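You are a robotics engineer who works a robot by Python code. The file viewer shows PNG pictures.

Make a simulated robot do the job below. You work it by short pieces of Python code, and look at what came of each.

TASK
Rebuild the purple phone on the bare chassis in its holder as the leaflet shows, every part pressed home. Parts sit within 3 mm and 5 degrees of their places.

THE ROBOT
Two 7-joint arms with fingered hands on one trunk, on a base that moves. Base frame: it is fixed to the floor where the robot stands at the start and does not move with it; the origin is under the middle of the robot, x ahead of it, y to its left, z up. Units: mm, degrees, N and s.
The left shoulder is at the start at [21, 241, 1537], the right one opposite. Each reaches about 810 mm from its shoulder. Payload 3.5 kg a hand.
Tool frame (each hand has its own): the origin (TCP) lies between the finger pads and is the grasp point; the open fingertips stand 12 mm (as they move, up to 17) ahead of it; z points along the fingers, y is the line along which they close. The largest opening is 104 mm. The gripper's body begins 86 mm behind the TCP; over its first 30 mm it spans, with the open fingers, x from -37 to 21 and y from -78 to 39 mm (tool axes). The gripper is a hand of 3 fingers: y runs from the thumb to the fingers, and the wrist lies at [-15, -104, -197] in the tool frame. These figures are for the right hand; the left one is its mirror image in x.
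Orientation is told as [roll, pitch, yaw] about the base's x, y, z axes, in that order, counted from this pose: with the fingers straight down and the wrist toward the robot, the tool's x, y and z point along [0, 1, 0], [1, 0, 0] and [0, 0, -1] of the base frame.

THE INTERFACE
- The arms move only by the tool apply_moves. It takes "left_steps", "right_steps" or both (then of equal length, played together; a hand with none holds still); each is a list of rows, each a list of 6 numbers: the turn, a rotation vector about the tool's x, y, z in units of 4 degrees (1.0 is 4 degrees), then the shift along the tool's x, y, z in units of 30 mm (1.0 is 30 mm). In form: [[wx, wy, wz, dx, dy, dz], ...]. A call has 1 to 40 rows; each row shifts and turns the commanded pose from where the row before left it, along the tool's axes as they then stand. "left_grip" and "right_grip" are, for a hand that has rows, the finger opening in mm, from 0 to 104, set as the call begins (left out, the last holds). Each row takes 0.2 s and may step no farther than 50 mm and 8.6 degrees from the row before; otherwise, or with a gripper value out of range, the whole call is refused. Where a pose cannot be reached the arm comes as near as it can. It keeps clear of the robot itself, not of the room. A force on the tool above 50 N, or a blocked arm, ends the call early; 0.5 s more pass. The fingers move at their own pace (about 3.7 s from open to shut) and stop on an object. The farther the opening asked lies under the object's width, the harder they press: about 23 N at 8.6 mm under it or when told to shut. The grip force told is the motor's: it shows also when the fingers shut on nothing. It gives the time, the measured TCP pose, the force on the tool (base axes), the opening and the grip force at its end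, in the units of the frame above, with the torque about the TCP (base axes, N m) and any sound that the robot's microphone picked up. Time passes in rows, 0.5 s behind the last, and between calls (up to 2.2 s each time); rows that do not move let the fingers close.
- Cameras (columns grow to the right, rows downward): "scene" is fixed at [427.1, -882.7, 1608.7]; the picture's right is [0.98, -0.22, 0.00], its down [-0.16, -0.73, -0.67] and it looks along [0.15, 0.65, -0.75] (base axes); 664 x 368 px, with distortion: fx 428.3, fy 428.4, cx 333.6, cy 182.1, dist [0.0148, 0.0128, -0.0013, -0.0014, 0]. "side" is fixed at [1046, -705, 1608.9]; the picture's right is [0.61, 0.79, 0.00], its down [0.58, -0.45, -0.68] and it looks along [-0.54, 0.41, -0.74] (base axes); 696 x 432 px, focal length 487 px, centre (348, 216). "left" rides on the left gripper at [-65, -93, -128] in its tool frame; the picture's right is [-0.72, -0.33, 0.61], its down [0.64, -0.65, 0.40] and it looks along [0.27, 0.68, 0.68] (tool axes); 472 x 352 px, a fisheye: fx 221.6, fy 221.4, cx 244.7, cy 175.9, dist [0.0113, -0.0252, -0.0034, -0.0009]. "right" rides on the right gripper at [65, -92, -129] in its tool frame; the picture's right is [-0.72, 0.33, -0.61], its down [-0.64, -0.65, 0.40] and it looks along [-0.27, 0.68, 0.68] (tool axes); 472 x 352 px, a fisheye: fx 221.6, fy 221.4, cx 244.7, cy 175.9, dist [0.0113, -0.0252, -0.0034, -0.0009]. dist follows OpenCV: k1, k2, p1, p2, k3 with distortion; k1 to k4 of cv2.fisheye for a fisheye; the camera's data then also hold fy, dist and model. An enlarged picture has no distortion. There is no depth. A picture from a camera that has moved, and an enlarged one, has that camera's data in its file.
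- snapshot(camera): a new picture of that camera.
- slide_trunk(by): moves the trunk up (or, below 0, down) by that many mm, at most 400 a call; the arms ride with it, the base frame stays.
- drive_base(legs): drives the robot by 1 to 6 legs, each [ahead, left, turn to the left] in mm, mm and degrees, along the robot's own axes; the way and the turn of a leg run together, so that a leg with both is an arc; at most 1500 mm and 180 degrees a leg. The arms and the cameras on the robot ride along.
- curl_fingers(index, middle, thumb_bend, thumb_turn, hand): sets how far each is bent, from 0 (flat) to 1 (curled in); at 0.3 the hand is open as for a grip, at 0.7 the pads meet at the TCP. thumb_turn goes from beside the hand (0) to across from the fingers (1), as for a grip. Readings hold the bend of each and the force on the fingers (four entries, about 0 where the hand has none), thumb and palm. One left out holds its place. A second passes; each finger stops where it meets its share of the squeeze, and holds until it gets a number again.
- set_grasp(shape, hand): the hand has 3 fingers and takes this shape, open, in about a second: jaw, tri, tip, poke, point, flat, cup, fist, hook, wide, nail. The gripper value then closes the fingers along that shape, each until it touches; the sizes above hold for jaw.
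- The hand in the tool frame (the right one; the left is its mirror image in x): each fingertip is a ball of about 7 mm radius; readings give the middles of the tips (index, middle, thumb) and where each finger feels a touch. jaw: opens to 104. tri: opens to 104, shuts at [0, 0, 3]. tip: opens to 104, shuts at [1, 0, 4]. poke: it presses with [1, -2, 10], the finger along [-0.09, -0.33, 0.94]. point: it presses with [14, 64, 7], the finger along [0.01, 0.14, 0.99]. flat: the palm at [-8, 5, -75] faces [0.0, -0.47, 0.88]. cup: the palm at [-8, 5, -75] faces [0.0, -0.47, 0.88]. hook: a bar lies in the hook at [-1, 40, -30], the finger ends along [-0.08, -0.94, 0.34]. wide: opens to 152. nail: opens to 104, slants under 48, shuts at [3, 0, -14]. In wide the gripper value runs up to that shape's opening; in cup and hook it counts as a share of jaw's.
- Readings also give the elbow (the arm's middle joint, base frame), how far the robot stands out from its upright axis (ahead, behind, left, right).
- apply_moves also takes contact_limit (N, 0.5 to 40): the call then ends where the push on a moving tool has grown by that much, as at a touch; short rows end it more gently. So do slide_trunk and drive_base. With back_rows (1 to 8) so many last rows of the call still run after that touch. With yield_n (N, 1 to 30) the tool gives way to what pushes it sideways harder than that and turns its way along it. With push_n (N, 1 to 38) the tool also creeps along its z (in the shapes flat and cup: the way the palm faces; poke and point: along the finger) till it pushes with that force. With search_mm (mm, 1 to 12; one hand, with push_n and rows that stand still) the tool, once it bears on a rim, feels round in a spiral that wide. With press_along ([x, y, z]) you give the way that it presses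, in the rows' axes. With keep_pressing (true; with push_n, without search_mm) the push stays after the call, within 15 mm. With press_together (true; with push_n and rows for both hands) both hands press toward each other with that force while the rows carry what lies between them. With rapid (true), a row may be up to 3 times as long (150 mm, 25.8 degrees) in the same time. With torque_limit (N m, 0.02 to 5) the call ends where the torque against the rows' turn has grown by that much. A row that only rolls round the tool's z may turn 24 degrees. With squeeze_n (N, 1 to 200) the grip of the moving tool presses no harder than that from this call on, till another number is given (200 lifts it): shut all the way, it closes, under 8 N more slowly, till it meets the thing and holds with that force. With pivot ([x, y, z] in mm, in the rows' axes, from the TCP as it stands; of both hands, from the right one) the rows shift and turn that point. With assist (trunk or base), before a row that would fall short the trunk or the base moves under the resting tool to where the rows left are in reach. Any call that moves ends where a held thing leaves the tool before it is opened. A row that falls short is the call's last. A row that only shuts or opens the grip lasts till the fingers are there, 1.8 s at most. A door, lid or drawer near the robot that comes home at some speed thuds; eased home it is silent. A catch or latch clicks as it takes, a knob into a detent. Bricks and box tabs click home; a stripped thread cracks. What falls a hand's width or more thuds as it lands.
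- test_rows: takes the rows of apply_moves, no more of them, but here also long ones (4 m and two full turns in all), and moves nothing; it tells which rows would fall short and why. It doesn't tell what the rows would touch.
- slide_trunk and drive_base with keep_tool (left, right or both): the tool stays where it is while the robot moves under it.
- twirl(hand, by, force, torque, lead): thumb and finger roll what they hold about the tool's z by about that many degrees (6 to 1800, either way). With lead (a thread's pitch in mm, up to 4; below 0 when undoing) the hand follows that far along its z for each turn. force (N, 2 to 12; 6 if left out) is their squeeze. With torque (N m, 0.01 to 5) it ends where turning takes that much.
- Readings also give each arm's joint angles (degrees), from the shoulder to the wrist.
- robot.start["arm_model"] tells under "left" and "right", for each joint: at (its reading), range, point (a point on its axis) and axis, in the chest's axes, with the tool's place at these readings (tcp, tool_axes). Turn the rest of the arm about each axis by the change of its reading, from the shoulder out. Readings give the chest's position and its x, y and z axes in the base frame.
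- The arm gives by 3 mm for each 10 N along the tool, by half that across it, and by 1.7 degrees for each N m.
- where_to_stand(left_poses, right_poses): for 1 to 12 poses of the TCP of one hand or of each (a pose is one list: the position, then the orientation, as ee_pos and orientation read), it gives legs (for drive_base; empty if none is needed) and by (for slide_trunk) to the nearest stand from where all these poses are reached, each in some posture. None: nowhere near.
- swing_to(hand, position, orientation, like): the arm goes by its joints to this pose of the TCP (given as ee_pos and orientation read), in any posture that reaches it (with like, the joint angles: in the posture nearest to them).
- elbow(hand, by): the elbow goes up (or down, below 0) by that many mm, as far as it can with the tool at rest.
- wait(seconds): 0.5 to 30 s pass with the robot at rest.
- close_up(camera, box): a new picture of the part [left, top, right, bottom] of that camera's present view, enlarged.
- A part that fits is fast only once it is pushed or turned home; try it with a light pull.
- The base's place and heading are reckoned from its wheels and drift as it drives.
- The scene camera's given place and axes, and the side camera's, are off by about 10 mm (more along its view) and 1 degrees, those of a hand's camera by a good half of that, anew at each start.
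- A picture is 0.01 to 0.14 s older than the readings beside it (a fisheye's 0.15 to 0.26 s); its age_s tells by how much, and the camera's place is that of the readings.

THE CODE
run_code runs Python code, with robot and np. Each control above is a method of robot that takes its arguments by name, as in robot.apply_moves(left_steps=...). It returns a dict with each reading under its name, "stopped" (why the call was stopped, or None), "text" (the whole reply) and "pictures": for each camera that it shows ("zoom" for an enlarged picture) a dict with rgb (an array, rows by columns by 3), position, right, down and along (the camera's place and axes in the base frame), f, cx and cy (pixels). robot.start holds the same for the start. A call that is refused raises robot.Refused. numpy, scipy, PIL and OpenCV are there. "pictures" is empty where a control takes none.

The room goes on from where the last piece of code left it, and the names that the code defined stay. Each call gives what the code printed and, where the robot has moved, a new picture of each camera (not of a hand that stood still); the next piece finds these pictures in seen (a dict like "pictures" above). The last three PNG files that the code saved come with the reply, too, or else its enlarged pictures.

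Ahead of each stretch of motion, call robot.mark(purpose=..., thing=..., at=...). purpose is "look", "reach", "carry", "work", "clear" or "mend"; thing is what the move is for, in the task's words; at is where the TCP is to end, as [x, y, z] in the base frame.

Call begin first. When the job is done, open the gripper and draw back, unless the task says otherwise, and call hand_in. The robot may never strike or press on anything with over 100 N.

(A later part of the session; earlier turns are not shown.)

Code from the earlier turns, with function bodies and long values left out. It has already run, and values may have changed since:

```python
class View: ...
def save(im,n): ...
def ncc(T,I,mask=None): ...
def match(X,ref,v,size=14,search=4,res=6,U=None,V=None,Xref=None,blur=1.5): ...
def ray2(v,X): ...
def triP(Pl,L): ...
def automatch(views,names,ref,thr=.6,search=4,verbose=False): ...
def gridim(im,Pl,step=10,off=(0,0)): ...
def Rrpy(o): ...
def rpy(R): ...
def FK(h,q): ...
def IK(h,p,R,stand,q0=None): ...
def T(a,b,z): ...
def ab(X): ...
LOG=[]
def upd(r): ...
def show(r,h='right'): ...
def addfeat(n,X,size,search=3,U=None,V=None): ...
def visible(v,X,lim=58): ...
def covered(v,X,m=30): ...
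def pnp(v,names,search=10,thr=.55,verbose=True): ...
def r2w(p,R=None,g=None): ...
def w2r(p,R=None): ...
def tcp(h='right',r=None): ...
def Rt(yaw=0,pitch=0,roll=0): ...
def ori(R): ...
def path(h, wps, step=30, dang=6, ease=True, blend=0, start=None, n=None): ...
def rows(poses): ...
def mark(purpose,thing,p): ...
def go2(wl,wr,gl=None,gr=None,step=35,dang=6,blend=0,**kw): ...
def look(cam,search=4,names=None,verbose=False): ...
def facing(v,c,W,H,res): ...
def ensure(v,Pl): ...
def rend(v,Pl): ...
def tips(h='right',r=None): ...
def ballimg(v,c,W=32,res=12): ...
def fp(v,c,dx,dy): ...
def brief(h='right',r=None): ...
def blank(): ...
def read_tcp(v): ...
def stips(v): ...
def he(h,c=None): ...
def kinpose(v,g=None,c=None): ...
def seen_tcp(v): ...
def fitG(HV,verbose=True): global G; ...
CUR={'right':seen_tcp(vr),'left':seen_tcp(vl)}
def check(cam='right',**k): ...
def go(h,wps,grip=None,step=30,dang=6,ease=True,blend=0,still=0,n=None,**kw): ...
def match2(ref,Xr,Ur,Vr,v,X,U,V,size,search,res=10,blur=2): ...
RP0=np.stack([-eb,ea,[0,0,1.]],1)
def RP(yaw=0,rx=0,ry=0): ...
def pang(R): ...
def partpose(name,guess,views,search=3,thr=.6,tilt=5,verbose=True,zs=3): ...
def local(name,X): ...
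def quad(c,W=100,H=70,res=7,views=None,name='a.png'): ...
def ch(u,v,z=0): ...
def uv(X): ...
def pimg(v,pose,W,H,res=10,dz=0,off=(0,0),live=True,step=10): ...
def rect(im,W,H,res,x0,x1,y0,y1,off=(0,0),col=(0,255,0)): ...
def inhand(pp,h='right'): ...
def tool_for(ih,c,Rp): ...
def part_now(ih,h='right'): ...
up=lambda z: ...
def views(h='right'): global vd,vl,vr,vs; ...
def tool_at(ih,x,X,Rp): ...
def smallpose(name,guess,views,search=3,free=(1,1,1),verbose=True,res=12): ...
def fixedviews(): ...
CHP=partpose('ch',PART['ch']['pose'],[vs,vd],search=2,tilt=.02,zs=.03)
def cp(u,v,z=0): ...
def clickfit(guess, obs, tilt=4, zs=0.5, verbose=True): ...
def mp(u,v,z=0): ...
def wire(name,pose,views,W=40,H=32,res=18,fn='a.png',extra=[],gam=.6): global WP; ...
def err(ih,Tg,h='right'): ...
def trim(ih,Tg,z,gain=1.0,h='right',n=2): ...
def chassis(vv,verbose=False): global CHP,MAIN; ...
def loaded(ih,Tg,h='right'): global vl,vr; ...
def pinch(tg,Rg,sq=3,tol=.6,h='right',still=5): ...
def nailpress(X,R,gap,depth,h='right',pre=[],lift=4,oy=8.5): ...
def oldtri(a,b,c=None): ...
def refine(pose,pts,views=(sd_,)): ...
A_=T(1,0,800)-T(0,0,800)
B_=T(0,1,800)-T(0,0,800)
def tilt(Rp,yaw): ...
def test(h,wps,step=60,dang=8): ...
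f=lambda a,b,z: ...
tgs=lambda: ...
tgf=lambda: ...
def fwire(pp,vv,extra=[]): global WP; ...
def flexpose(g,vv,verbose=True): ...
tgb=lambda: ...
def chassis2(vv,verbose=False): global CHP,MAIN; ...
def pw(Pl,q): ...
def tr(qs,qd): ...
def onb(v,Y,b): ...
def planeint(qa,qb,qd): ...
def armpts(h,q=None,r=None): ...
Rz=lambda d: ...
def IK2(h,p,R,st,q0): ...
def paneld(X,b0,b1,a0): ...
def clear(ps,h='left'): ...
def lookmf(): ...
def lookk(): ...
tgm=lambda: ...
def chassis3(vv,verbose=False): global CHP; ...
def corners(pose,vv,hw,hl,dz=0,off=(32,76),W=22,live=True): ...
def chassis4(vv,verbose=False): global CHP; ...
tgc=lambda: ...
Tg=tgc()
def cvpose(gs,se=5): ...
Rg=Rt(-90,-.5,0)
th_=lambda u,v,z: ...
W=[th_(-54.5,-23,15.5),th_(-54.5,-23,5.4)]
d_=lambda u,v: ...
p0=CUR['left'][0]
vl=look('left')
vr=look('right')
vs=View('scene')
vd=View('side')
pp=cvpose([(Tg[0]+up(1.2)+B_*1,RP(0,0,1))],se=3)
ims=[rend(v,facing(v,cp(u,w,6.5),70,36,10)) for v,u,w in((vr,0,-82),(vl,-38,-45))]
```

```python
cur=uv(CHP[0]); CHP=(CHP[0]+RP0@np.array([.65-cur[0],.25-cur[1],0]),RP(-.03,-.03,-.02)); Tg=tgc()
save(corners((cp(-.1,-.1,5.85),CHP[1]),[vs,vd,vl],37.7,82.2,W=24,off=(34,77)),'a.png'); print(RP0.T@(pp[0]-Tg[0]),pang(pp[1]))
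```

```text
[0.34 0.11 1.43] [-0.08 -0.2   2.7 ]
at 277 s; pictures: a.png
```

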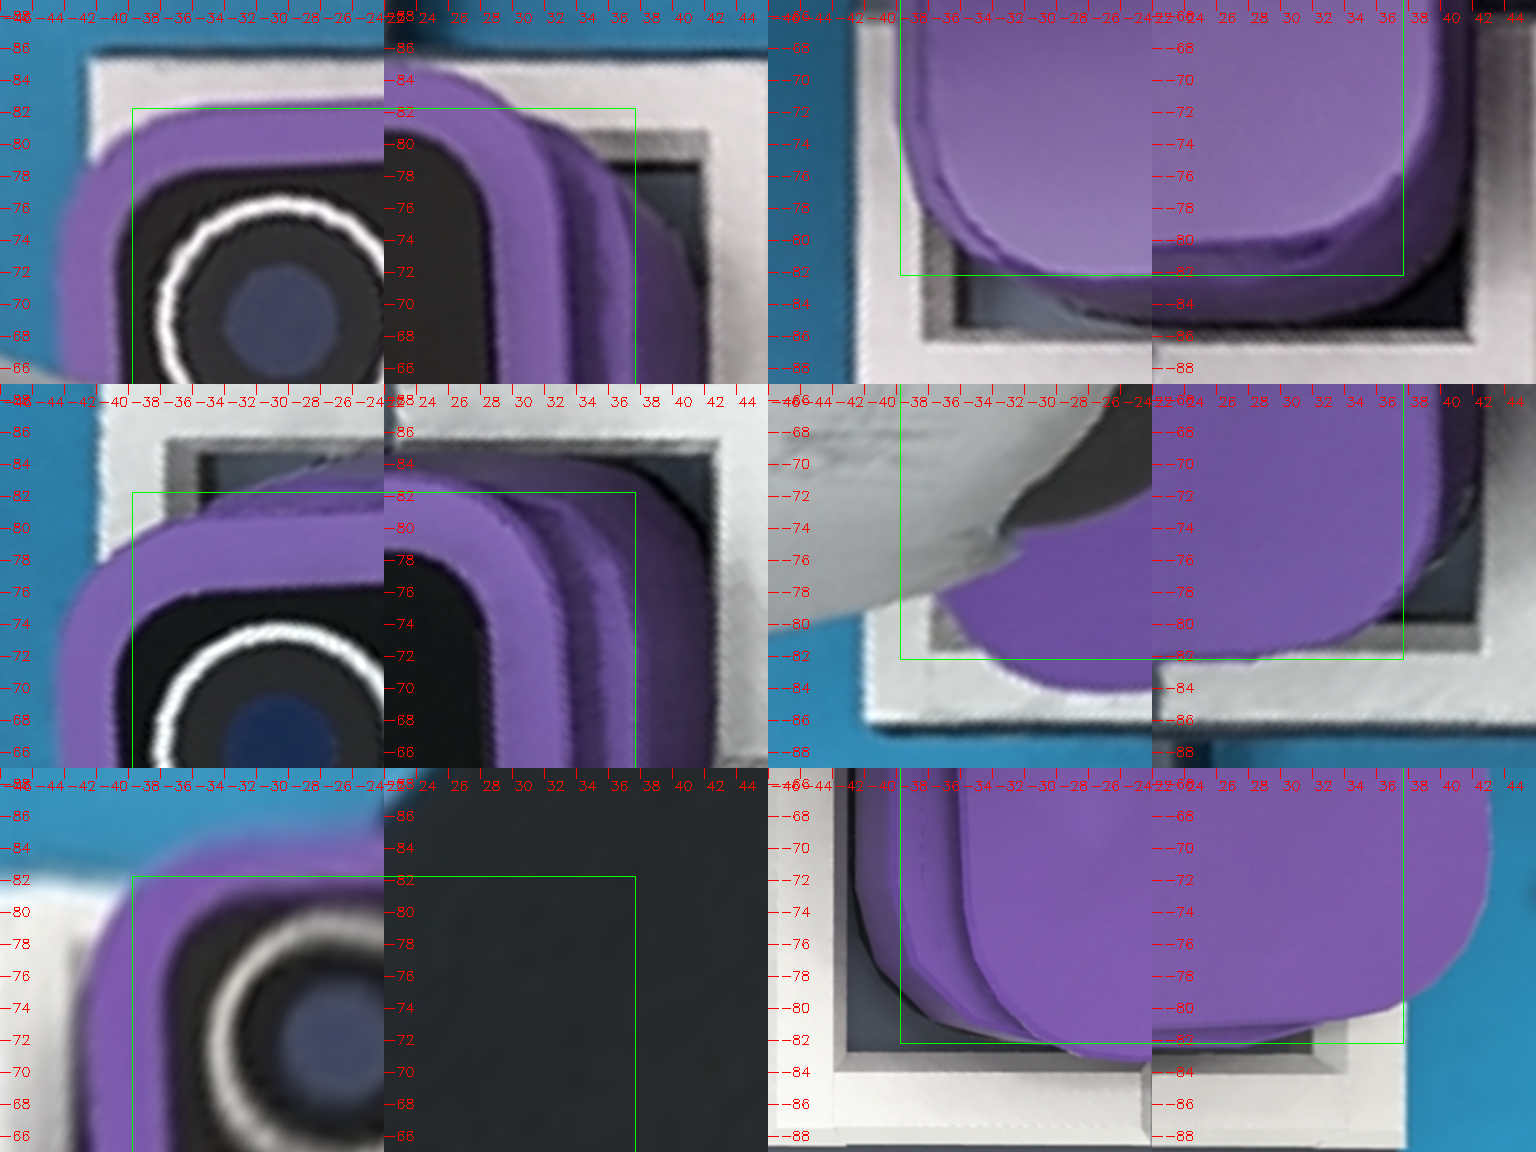

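```python
CUR['left']=seen_tcp(vl); p0=CUR['left'][0]; Rg=Rt(-100,-.3,0)
ix_=lambda u,v,z:(cp(u,v,z)-Rg@np.array([-6.4,51.9,4.0]),Rg)
th_=lambda u,v,z:(cp(u,v,z)-Rg@np.array([-.1,-51.2,3.5]),Rg)
W=[(p0+B_*5.5,None),ix_(50.5,-55,7.7),ix_(44.7,-55,7.7)]; print([ab(w[0]) for w in W],ab(p0))
mark('mend','back cover',W[-1][0])
r=go('left',W[:2],step=9,dang=3,blend=2)
r=go('left',W[2:],n=4,still=2)
def cvlook(g):
    global vl,vr,vs,vd,pp
    vl=check('left'); vs=View('scene'); vd=View('side'); print('tips',(stips(vl)-CHP[0])@CHP[1])
    pp=cvpose([g],se=3.5)
    save(corners((cp(-.1,-.1,5.85),CHP[1]),[vs,vd],37.7,82.2,W=24,off=(34,77)),'a.png')
cvlook((Tg[0]+up(1.3)+B_*1.2,RP(1.3)))
```

```text
[array([ 415.96, -500.29,  828.44]), array([ 391.15, -499.61,  827.08]), array([ 391.15, -493.81,  827.08])] [ 415.96 -505.79  828.44]
left t 278.6 ab [ 391.82 -500.25  824.86] ori [   0.39   -0.6  -100.22] F [0.26 0.11 0.  ] gap 84.0 gf 0.1 ff [0.1, 0.0, 0.0, 0.0, 0.0, 0.1] 
   tips [[-6.4, 51.9, 4.0], [10.7, 49.8, 4.0], [-0.1, -50.7, 3.7]] stop None {}
left t 280.0 ab [ 390.84 -494.1   826.16] ori [   0.39   -0.7  -100.22] F [-0.18 -0.47  0.6 ] gap 85.6 gf 0.1 ff [0.3, 0.0, 0.1, 0.0, 0.0, 0.0] 
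   tips [[-6.4, 51.9, 4.0], [10.7, 49.8, 4.0], [-0.1, -50.7, 3.7]] stop None {'left_mean force': [0.03, -0.37, 0.16], 'left_touch': [[-7.2, 44.8, 4.3], None, None], 'right_mean force': [0.02, -0.13, 0.08]}
left pnp n 7 seen-kin [-1.39 -0.29 -0.85] [ 0.02 -0.07  0.17]
 seen tcp [ 389.39 -494.32  825.34] [   0.46   -0.67 -100.05] expected [ 391.15 -493.81  827.08] [   0.    -0.3 -100. ] tips [[374.05, -544.36, 821.9], [398.16, -444.44, 821.04]]
tips [[ 45.23 -56.78   6.25]
 [ 46.14 -39.58   6.37]
 [-54.71 -32.73   5.44]]
cv at [ 430.84 -498.51  824.  ] angles [-0.11 -0.21 -0.45] [(0, 'sc', 0.95, 0.05), (0, 'si', 0.97, 0.02), (1, 'sc', 0.95, 0.03), (1, 'si', 0.97, 0.02), (2, 'sc', 0.98, 0.09), (2, 'si', 0.98, 0.06), (3, 'sc', 0.98, 0.1), (3, 'si', 0.99, 0.16), (4, 'sc', 0.97, 0.02), (4, 'si', 0.98, 0.05), (5, 'sc', 0.95, 0.11), (5, 'si', 0.98, 0.05)]
[-0.54  0.03  1.44] [-0.11 -0.21 -0.45]
at 280 s; pictures: scene, left, side, a.png
```

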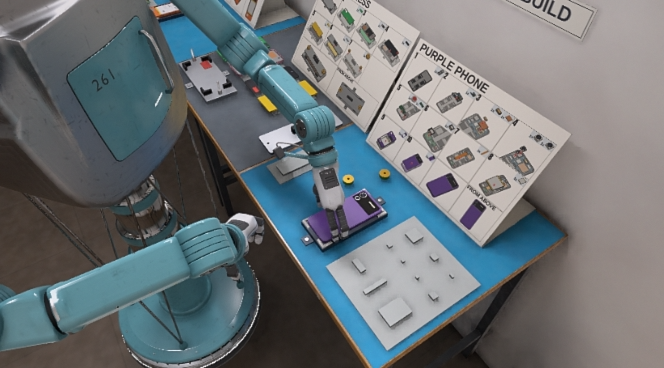

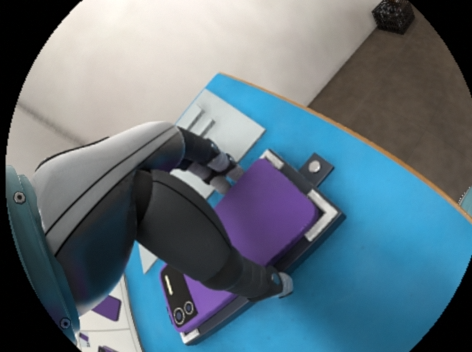

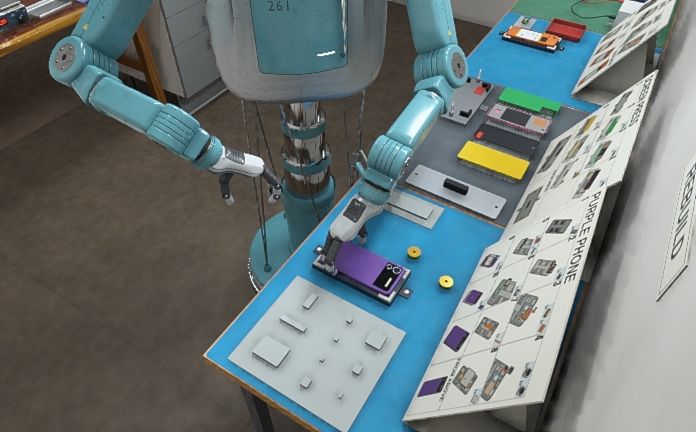

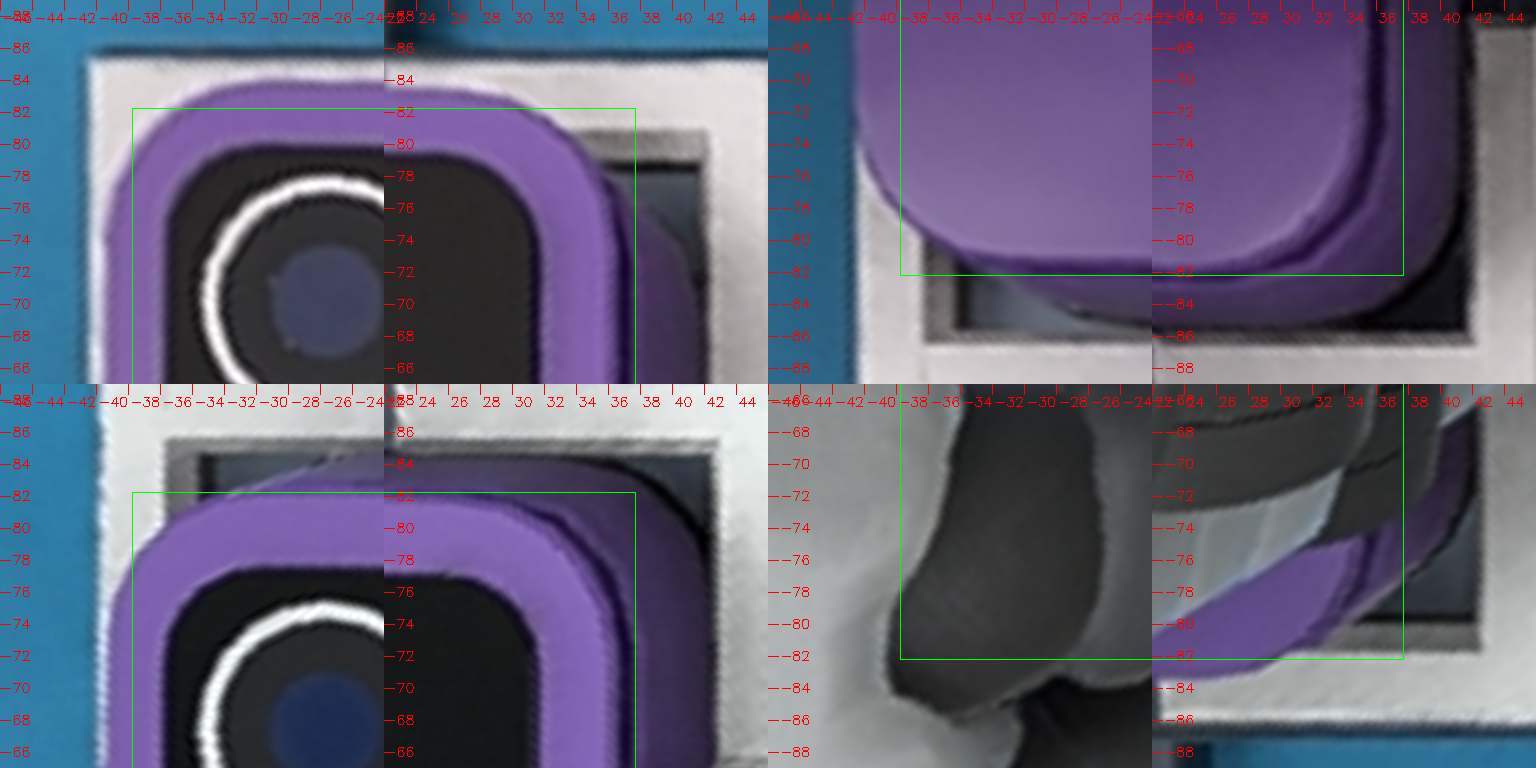

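```python
import inspect
print(ab(CUR['left'][0]) if True else '', CUR['left'][1])
print(pp, Tg)
print(LOG[-1].keys())
print(LOG[-1].get('text'))
```

```text
[ 389.39 -494.32  825.34] [[ 0.98  0.2   0.01]
 [ 0.2  -0.98 -0.01]
 [ 0.01  0.01 -1.  ]]
(array([ 582.5 , -307.96,  824.  ]), array([[ 0.36,  0.93,  0.  ],
       [-0.93,  0.36,  0.  ],
       [ 0.  , -0.  ,  1.  ]])) (array([ 582.66, -308.48,  822.56]), array([[ 0.36,  0.93,  0.  ],
       [-0.93,  0.36,  0.  ],
       [ 0.  , -0.  ,  1.  ]]))
dict_keys(['stopped', 'text', 'time_s', 'left_ee_pos', 'left_orientation', 'left_force', 'left_mean force', 'left_ft_torque', 'left_finger_gap', 'left_grip_force', 'left_shape', 'left_bend', 'left_finger forces', 'left_fingertips', 'left_touch', 'left_joint angles', 'left_elbow', 'right_ee_pos', 'right_orientation', 'right_force', 'right_mean force', 'right_ft_torque', 'right_finger_gap', 'right_grip_force', 'right_shape', 'right_bend', 'right_finger forces', 'right_fingertips', 'right_joint angles', 'right_elbow', "left joints allow a turn about the tool's z of", 'trunk travel left (down, up)', 'robot x, y, heading', 'stands out', 'chest position', 'chest axes'])
time_s: 280.0
left_ee_pos: [542.5, -323.9, 827.9]
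left_orientation: [0.4, -0.7, -79.4]
left_force: [0.0, -0.5, 0.6]
left_mean force: [0.03, -0.37, 0.16]
left_ft_torque: [-0.02, -0.03, 0.0]
left_finger_gap: 85.6
left_grip_force: 0.1
left_shape: jaw
left_bend: [0.36, 0.37, 0.38, 0.98]
left_finger forces: [0.3, 0.0, 0.1, 0.0, 0.0, 0.0]
left_fingertips: [[-6.4, 51.9, 4.0], [10.7, 49.8, 4.0], [-0.1, -50.7, 3.7]]
left_touch: [[-7.2, 44.8, 4.3], -, -]
left_joint angles: [35.0, 13.2, -49.1, 73.1, 40.5, -50.2, -15.4]
left_elbow: [418.3, 32.0, 1061.0]
right_ee_pos: [353.1, -426.6, 904.0]
right_orientation: [0.0, -0.5, 62.2]
right_force: [0.4, 0.1, 0.5]
right_mean force: [0.02, -0.13, 0.08]
right_ft_torque: [0.01, -0.01, -0.03]
right_finger_gap: 68.1
right_grip_force: 0.0
right_shape: jaw
right_bend: [0.43, 0.43, 0.45, 0.99]
right_finger forces: [0.0, 0.0, 0.0, 0.0, 0.0, 0.0]
right_fingertips: [[5.7, 41.5, 4.3], [-11.2, 42.4, 4.1], [-0.3, -43.4, 3.6]]
right_joint angles: [33.7, 43.8, -49.9, 103.4, 79.0, -65.7, -51.9]
right_elbow: [46.0, -587.9, 1114.5]
left joints allow a turn about the tool's z of: [50.0, -60.0]
trunk travel left (down, up): [-402.0, 352.0]
robot x, y, heading: [92.8, -118.2, -27.8]
stands out: [554.0, 240.0, 365.0, 510.0]
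chest position: [113.1, -130.3, 1307.6]
chest axes: [[0.8823, -0.4668, -0.0603], [0.4677, 0.8839, 0.0], [0.0533, -0.0282, 0.9982]]
at 280 s; pictures: none, as the robot has not moved
```

```python
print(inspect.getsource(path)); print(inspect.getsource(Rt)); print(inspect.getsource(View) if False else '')
vs=View('scene'); vd=View('side')
print([k for k in vars(vs)])
from PIL import Image
def crop(v,p,w=70,h=55):
    u=v.proj(np.array([p]))[0] if hasattr(v,'proj') else None
    return u
print([m for m in dir(vs) if not m.startswith('_')])
```

```text
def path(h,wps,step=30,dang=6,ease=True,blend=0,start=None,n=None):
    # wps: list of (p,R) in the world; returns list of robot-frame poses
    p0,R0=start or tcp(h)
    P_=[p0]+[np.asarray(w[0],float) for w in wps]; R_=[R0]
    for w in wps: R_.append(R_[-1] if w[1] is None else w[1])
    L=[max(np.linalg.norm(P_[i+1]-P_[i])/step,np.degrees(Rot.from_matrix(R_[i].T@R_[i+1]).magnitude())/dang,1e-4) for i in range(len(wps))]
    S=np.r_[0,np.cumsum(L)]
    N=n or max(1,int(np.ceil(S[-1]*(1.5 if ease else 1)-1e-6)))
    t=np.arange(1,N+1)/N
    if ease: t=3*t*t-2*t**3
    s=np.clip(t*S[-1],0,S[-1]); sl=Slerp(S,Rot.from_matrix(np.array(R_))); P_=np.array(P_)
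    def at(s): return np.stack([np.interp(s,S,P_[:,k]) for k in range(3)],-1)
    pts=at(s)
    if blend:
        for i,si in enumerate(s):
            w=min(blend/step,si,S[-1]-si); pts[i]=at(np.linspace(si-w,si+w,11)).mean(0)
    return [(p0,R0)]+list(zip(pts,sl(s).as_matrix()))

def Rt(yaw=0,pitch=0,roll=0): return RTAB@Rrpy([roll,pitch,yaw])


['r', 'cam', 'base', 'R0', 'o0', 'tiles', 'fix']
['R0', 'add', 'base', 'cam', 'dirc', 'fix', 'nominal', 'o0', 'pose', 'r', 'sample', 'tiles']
at 280 s; pictures: none, as the robot has not moved
```

```python
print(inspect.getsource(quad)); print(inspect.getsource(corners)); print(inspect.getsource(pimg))
o=quad(pp[0],220,220,.35,views=[vs,vd])
print(type(o))
```

```text
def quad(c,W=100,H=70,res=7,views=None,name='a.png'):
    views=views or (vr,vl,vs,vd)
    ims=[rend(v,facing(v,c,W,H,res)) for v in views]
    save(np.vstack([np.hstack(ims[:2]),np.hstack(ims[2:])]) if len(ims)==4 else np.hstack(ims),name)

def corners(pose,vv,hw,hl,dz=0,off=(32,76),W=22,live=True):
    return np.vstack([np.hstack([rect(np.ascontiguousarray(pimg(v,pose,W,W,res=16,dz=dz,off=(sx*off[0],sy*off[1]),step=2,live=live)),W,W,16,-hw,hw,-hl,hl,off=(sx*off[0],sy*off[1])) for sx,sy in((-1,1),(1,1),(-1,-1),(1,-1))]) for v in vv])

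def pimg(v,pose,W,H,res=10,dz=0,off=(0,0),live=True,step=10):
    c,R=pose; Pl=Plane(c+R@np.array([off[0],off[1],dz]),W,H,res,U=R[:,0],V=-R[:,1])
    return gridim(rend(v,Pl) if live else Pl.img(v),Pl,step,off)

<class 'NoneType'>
at 280 s; pictures: a.png
```

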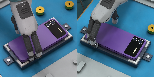

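```python
quad(pp[0],230,200,3.5,views=[vs,vd])
```

```text
at 280 s; pictures: a.png
```

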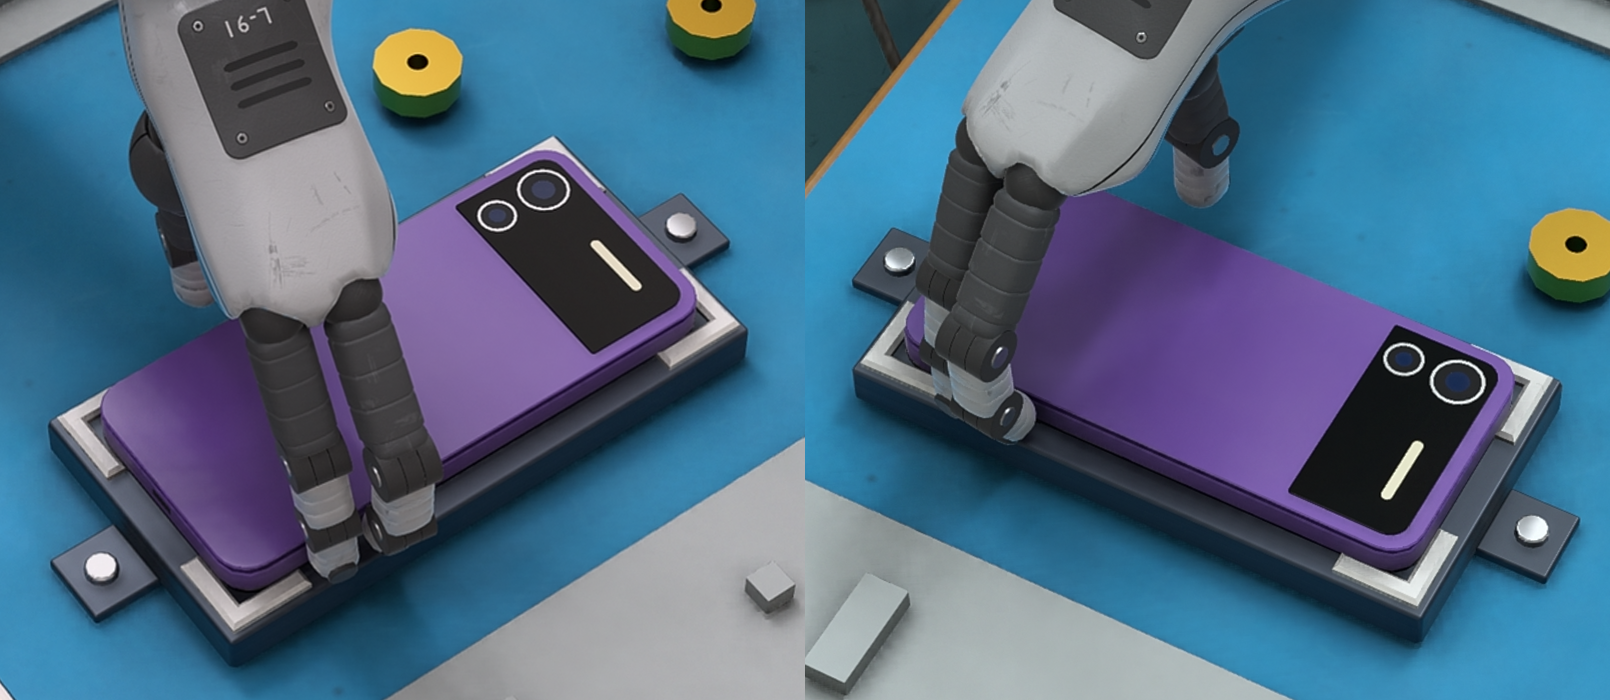

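```python
Rg=Rt(-90,0,0); pt=pp[0]-Rg@np.array([0,-1,12.8]); print(ab(pt))
mark('reach','back cover',pt+up(3))
p0=CUR['left'][0]
r=go('left',[(p0-2.5*B_+up(3),None),(p0-3*B_+up(19)+3*A_,None)],step=10,blend=3)
r=go('left',[(pt+up(7),Rg),(pt+up(3),Rg)],grip=44,step=9,blend=4)
print(r['stopped'],r['left_finger_gap'],r['left_force'])
vl=check('left'); vs=View('scene'); vd=View('side'); print('tips',(stips(vl)-CHP[0])@CHP[1])
quad(pp[0],230,200,3.5,views=[vs,vd])
```

```text
[ 430.84 -499.51  836.8 ]
left t 281.2 ab [ 394.08 -496.29  844.46] ori [   0.39   -0.6  -100.22] F [-0.32  0.55  0.4 ] gap 85.2 gf 0.1 ff [0.0, 0.0, 0.1, 0.1, 0.0, 0.0] 
   tips [[-6.4, 51.9, 4.0], [10.7, 49.8, 4.0], [-0.1, -50.7, 3.7]] stop None {}
left t 283.3 ab [ 432.99 -498.03  838.65] ori [ -0.01  -0.1  -90.22] F [-0.43  0.27  0.  ] gap 44.3 gf 0.1 ff [0.0, 0.0, 0.0, 0.0, 0.0, 0.1] 
   tips [[-6.1, 29.2, 3.9], [11.6, 28.9, 3.4], [0.0, -29.7, 3.4]] stop None {}
None 44.3 [-0.5, 0.1, 0.0]
left pnp n 8 seen-kin [-0.85 -1.    2.54] [0.06 0.15 0.08]
 seen tcp [ 432.08 -499.    841.17] [ -0.16  -0.05 -90.14] expected [ 430.84 -499.51  839.8 ] [  0.   0. -90.] tips [[425.9, -528.18, 837.32], [432.14, -469.3, 837.75]]
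tips [[ 29.03  -4.95  21.69]
 [ 28.76  12.75  22.15]
 [-29.86   1.25  22.15]]
at 283 s; pictures: scene, left, side, a.png
```

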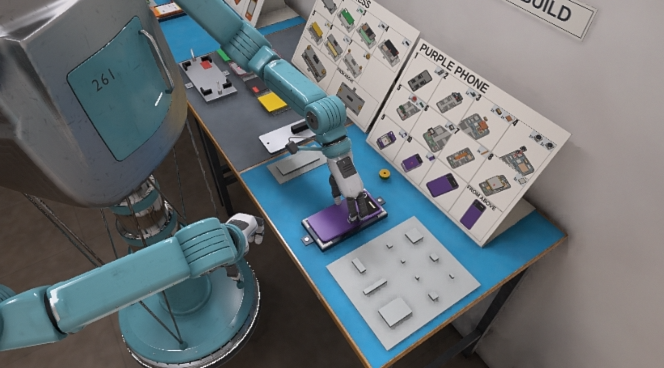

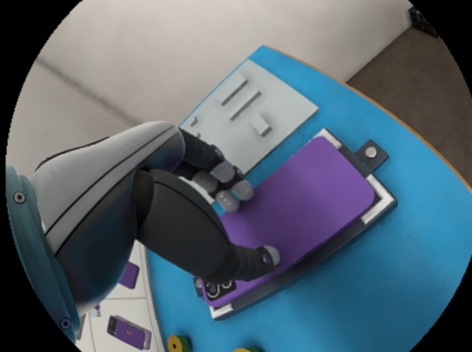

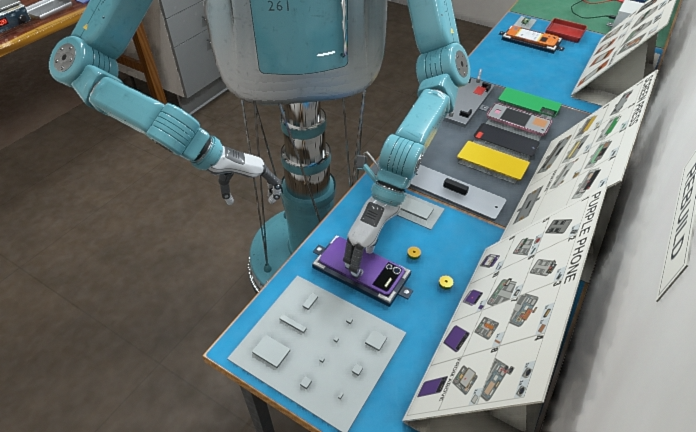

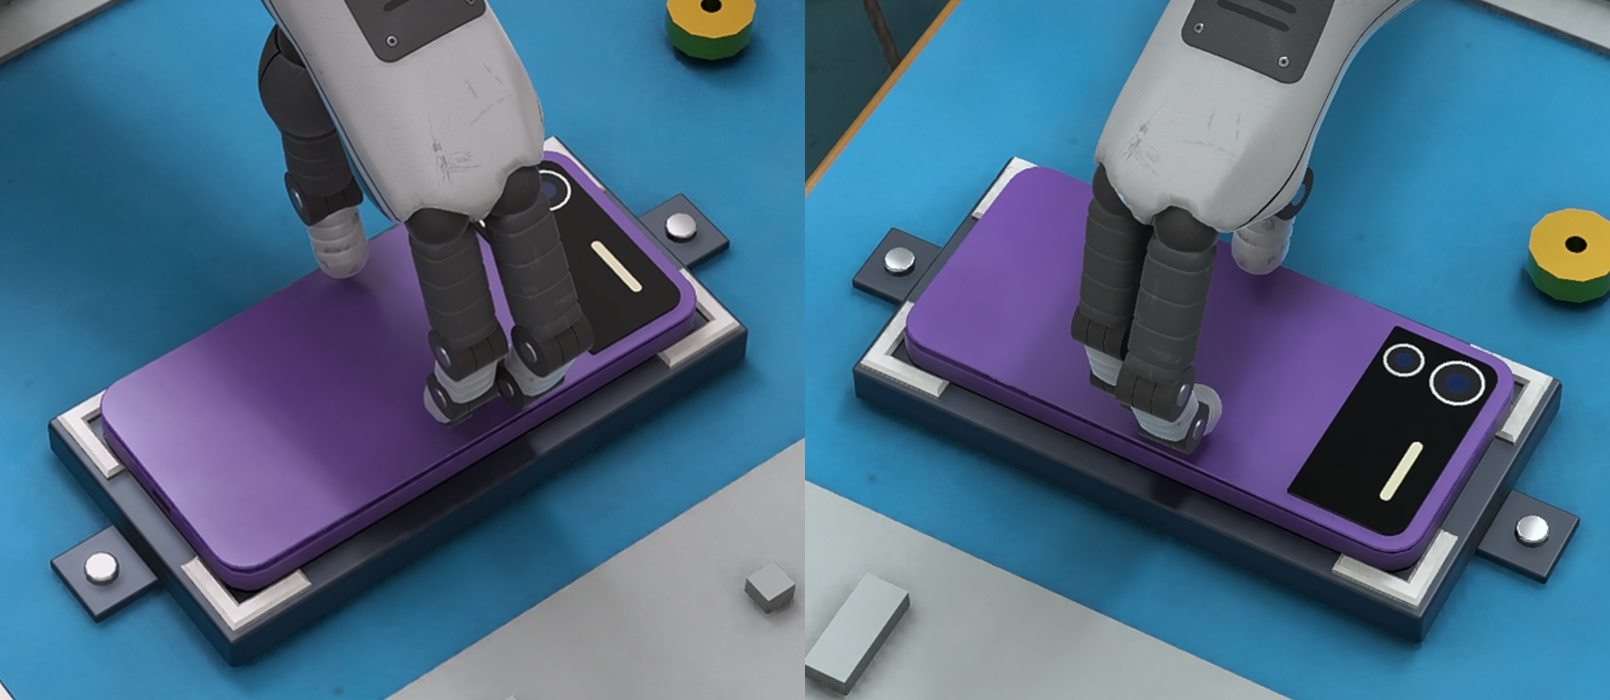

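```python
pt2=pt-1.5*A_
mark('work','back cover',pt2-up(3))
r=go('left',[(pt2,Rg),(pt2-up(12),Rg)],step=3,still=2)
print(r['text'])
vs=View('scene'); vd=View('side')
quad(pp[0],230,200,3.5,views=[vs,vd])
```

```text
left t 286.0 ab [ 431.04 -502.32  833.65] ori [ -0.01  -0.1  -90.22] F [-0.57  1.83 19.1 ] gap 43.3 gf 0.0 ff [2.4, 2.3, 0.0, 0.1, 14.5, 0.0] 
   tips [[-6.3, 29.5, 3.8], [11.6, 28.9, 3.4], [0.4, -30.0, 4.0]] stop None {'left_mean force': [-1.26, 1.85, 18.83], 'left_touch': [[-9.4, 31.9, 12.5], [8.1, 27.7, 12.1], [-3.3, -34.2, 12.1]], 'right_mean force': [-0.18, -0.1, 0.09], 'heard': 'snap'}
time_s: 286.0
left_ee_pos: [583.0, -317.3, 835.4]
left_orientation: [0.0, -0.1, -69.4]
left_force: [-1.2, 1.5, 19.1]
left_mean force: [-1.26, 1.85, 18.83]
left_ft_torque: [0.36, 0.2, 0.01]
left_finger_gap: 43.3
left_grip_force: 0.0
left_shape: jaw
left_bend: [0.52, 0.53, 0.55, 1.0]
left_finger forces: [2.4, 2.3, 0.0, 0.1, 14.5, 0.0]
left_fingertips: [[-6.3, 29.5, 3.8], [11.6, 28.9, 3.4], [0.4, -30.0, 4.0]]
left_touch: [[-9.4, 31.9, 12.5], [8.1, 27.7, 12.1], [-3.3, -34.2, 12.1]]
left_joint angles: [37.0, 12.2, -45.6, 69.4, 36.0, -50.8, -7.8]
left_elbow: [423.2, 27.8, 1066.6]
right_ee_pos: [354.1, -426.6, 906.0]
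right_orientation: [-0.1, -0.5, 62.2]
right_force: [-0.3, -0.4, -0.6]
right_mean force: [-0.18, -0.1, 0.09]
right_ft_torque: [0.0, -0.01, 0.0]
right_finger_gap: 68.1
right_grip_force: 0.1
right_shape: jaw
right_bend: [0.43, 0.43, 0.45, 0.99]
right_finger forces: [0.0, 0.1, 0.0, 0.0, 0.0, 0.0]
right_fingertips: [[5.7, 41.5, 4.3], [-11.2, 42.4, 4.1], [-0.3, -43.4, 3.6]]
right_joint angles: [33.7, 43.7, -49.9, 103.4, 79.0, -65.7, -51.9]
right_elbow: [46.0, -587.9, 1114.5]
left joints allow a turn about the tool's z of: [50.0, -70.0]
trunk travel left (down, up): [-402.0, 352.0]
robot x, y, heading: [92.8, -118.2, -27.8]
stands out: [586.0, 240.0, 361.0, 510.0]
chest position: [110.4, -130.0, 1308.0]
chest axes: [[0.8824, -0.4669, -0.0589], [0.4677, 0.8839, 0.0001], [0.052, -0.0276, 0.9983]]
heard: snap
at 286 s; pictures: scene, left, side, a.png
```

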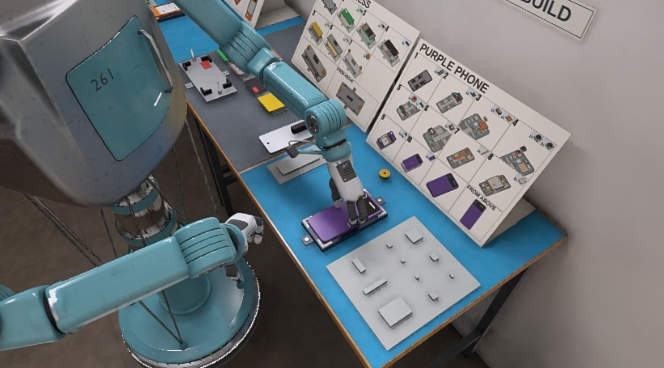

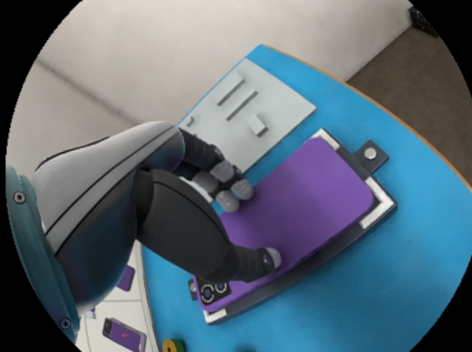

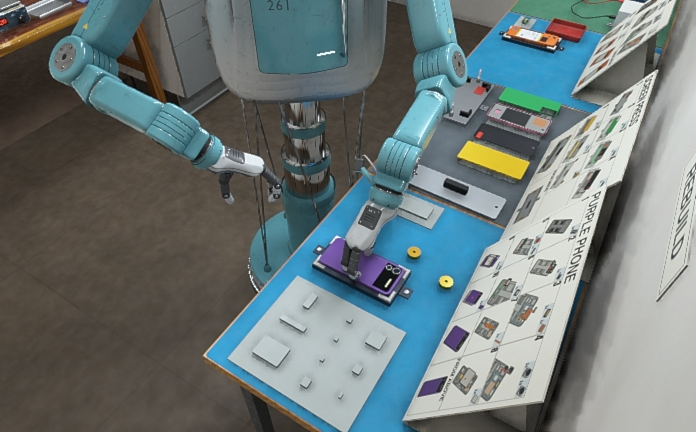

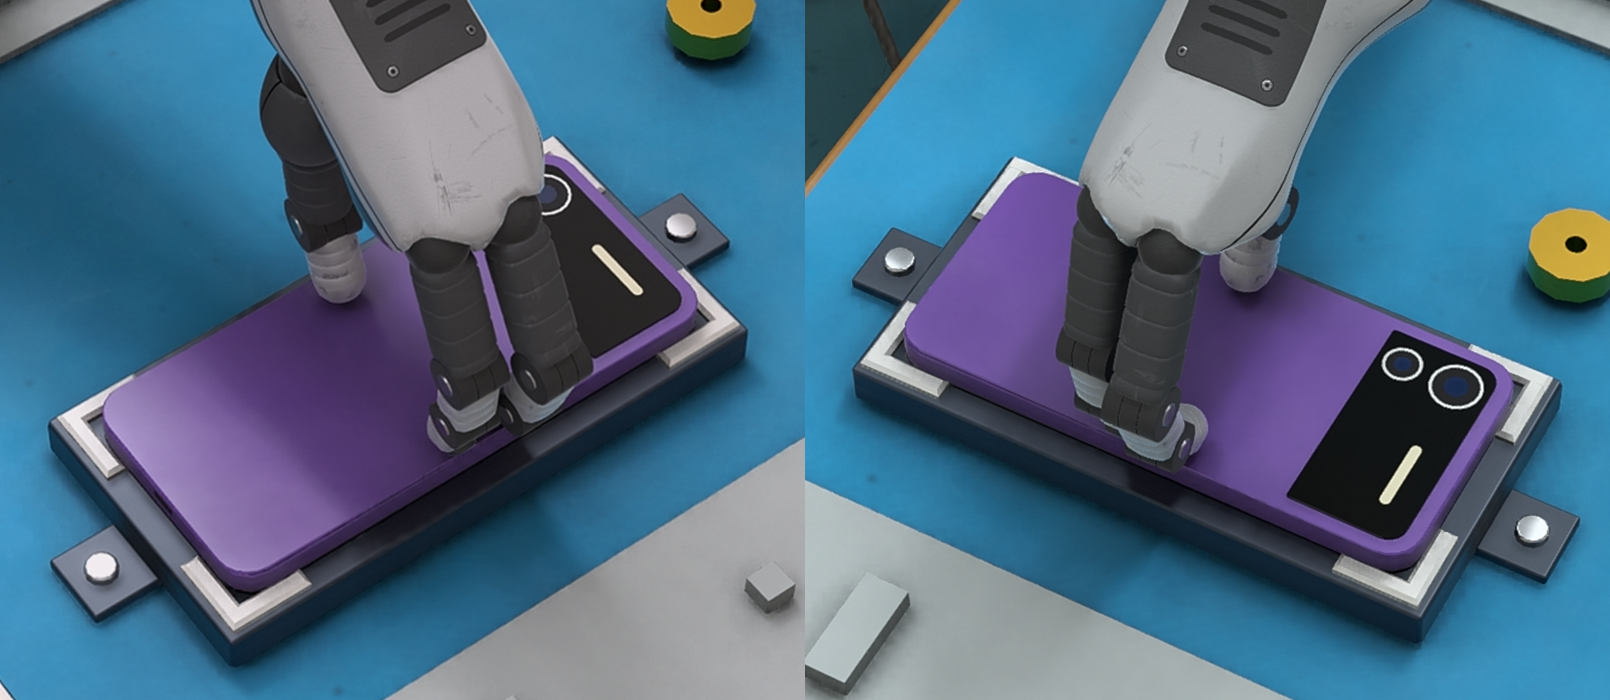

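```python
q=cvpose([(Tg[0]+up(.3),RP(-.3))],se=3.5); print(ab(q[0]))
z=robot.close_up('scene',[365,35,575,250])['pictures']['zoom']['rgb']; save(z,'b.png')
z=robot.close_up('scene',[390,140,500,235])['pictures']['zoom']['rgb']; save(z,'c.png')
save(corners(q,[vs,vd],37.7,82.2,W=24,off=(34,77)),'a.png')
```

```text
cv at [ 430.85 -499.43  822.9 ] angles [-0.18 -0.36 -0.43] [(0, 'sc', 0.66, 0.1), (0, 'si', 0.97, 0.02), (1, 'si', 0.97, 0.01), (2, 'sc', 0.97, 0.14), (2, 'si', 0.98, 0.03), (3, 'sc', 0.98, 0.05), (3, 'si', 0.98, 0.17), (4, 'si', 0.98, 0.02), (5, 'sc', 0.64, 0.08), (5, 'si', 0.98, 0.05)]
[0.37 0.04 0.34] [-0.18 -0.36 -0.43]
[ 430.85 -499.43  822.9 ]
Traceback (most recent call last):
  File "code203", line 2, in <module>
    z=robot.close_up('scene',[365,35,575,250])['pictures']['zoom']['rgb']; save(z,'b.png')
      ~~~~~~~~~~~~~~^^^^^^^^^^^^^^^^^^^^^^^^^^
TypeError: Robot.__getattr__.<locals>.call() takes 0 positional arguments but 2 were given
at 286 s; pictures: none, as the robot has not moved
```

```python
z=robot.close_up(camera='scene',box=[365,35,575,250])['pictures']['zoom']['rgb']; save(z,'b.png')
z=robot.close_up(camera='scene',box=[390,140,500,235])['pictures']['zoom']['rgb']; save(z,'c.png')
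save(corners(q,[vs,vd],37.7,82.2,W=24,off=(34,77)),'a.png')
```

```text
at 286 s; pictures: b.png, c.png, a.png
```

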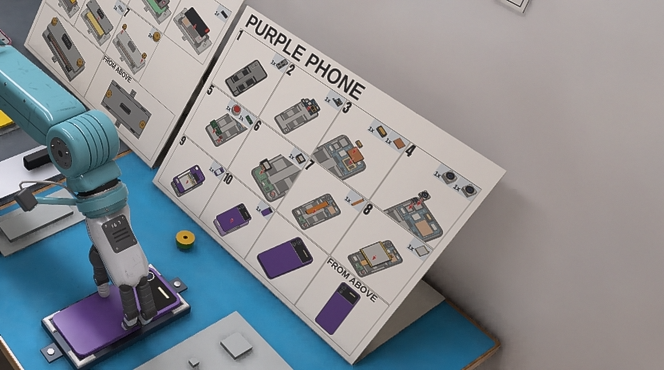

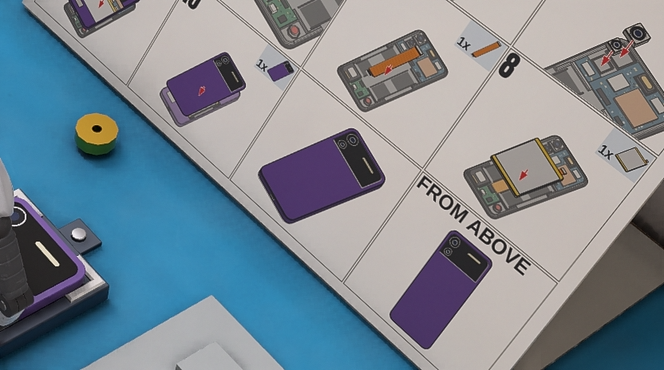

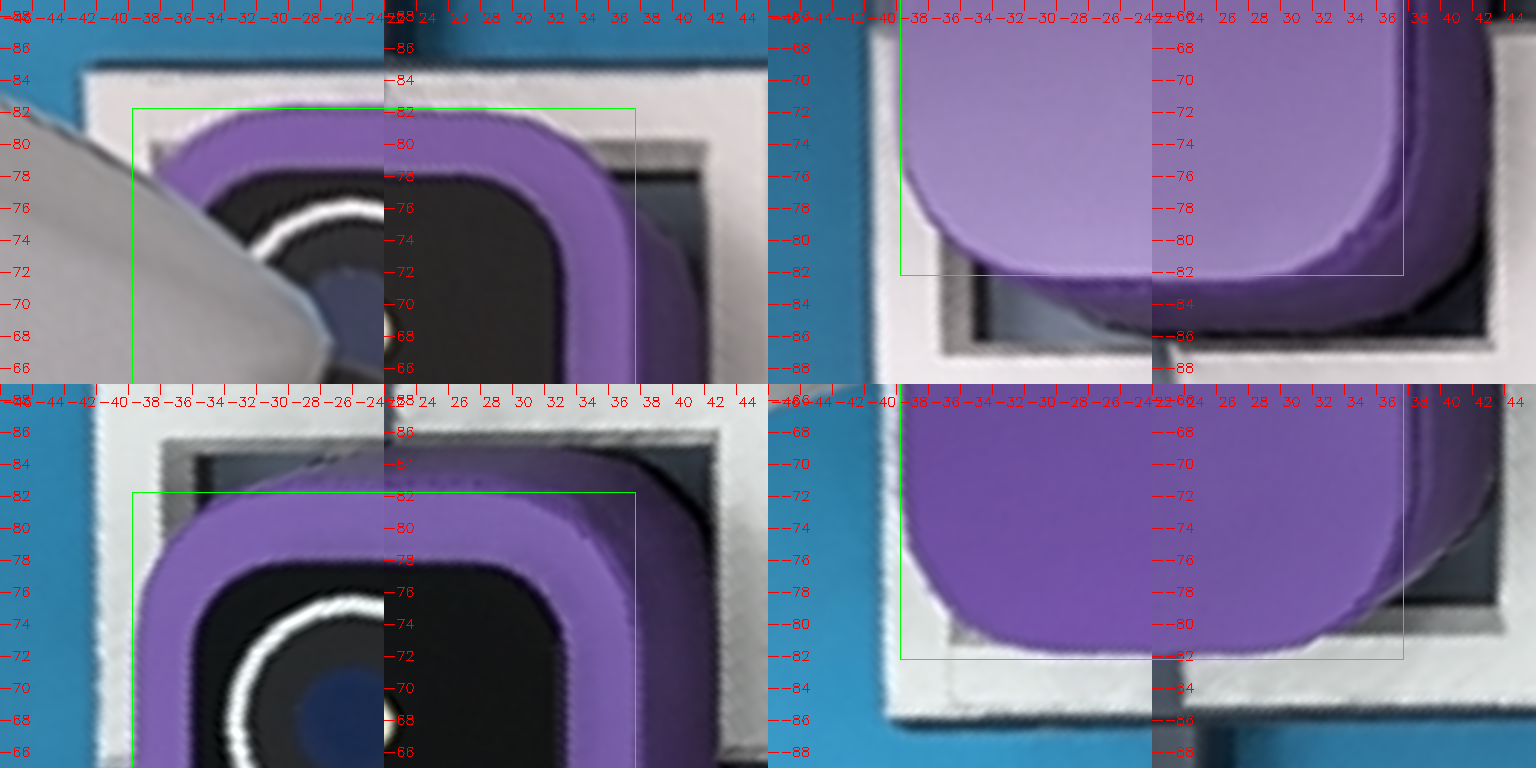

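```python
pe=pt2+up(125)-50*A_+70*B_
ps=path('left',[(pt2+up(25),Rg),(pe,Rg)],30,6,True,10,start=CUR['left'])
print(robot.test_rows(left_steps=rows(ps))['text'])
mark('clear','back cover',pe)
r=go('left',[(pt2+up(14),Rg)],step=12)
r=go('left',[(pt2+up(45),Rg),(pe,Rg)],grip=90,step=25,blend=15)
vs=View('scene'); vd=View('side')
q=cvpose([(Tg[0]+up(.3),RP(-.3))],se=3.5); print(ab(q[0]))
quad(q[0],200,170,4,views=[vs,vd])
```

```text
every row is in reach
left fingertips at the last pose, as now bent (base frame): [[515.0, -297.0, 958.0], [531.0, -290.0, 958.0], [499.0, -238.0, 958.0]]
left t 287.4 ab [ 429.82 -499.07  850.35] ori [ -0.01  -0.2  -90.22] F [ 0.13 -0.48  0.2 ] gap 43.6 gf 0.0 ff [0.0, 0.0, 0.0, 0.0, 0.1, 0.0] 
   tips [[-6.3, 29.2, 3.2], [11.6, 28.9, 3.4], [-0.1, -29.6, 3.1]] stop None {}
left t 289.4 ab [ 381.32 -429.16  960.95] ori [  0.09  -0.2  -90.22] F [ 0.5   0.45 -0.3 ] gap 91.4 gf 0.0 ff [0.0, 0.0, 0.1, 0.0, 0.0, 0.0] 
   tips [[-6.5, 51.9, 3.9], [10.8, 50.9, 4.0], [0.9, -53.0, 3.5]] stop None {}
cv at [ 430.79 -499.29  822.83] angles [-0.12 -0.2  -0.49] [(0, 'sc', 0.95, 0.06), (0, 'si', 0.97, 0.02), (1, 'sc', 0.95, 0.03), (1, 'si', 0.97, 0.01), (2, 'sc', 0.98, 0.11), (2, 'si', 0.98, 0.04), (3, 'sc', 0.98, 0.09), (3, 'si', 0.98, 0.18), (4, 'sc', 0.98, 0.02), (4, 'si', 0.98, 0.03), (5, 'sc', 0.95, 0.08), (5, 'si', 0.97, 0.04)]
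[ 0.23 -0.02  0.27] [-0.12 -0.2  -0.49]
[ 430.79 -499.29  822.83]
at 289 s; pictures: scene, left, side, a.png
```

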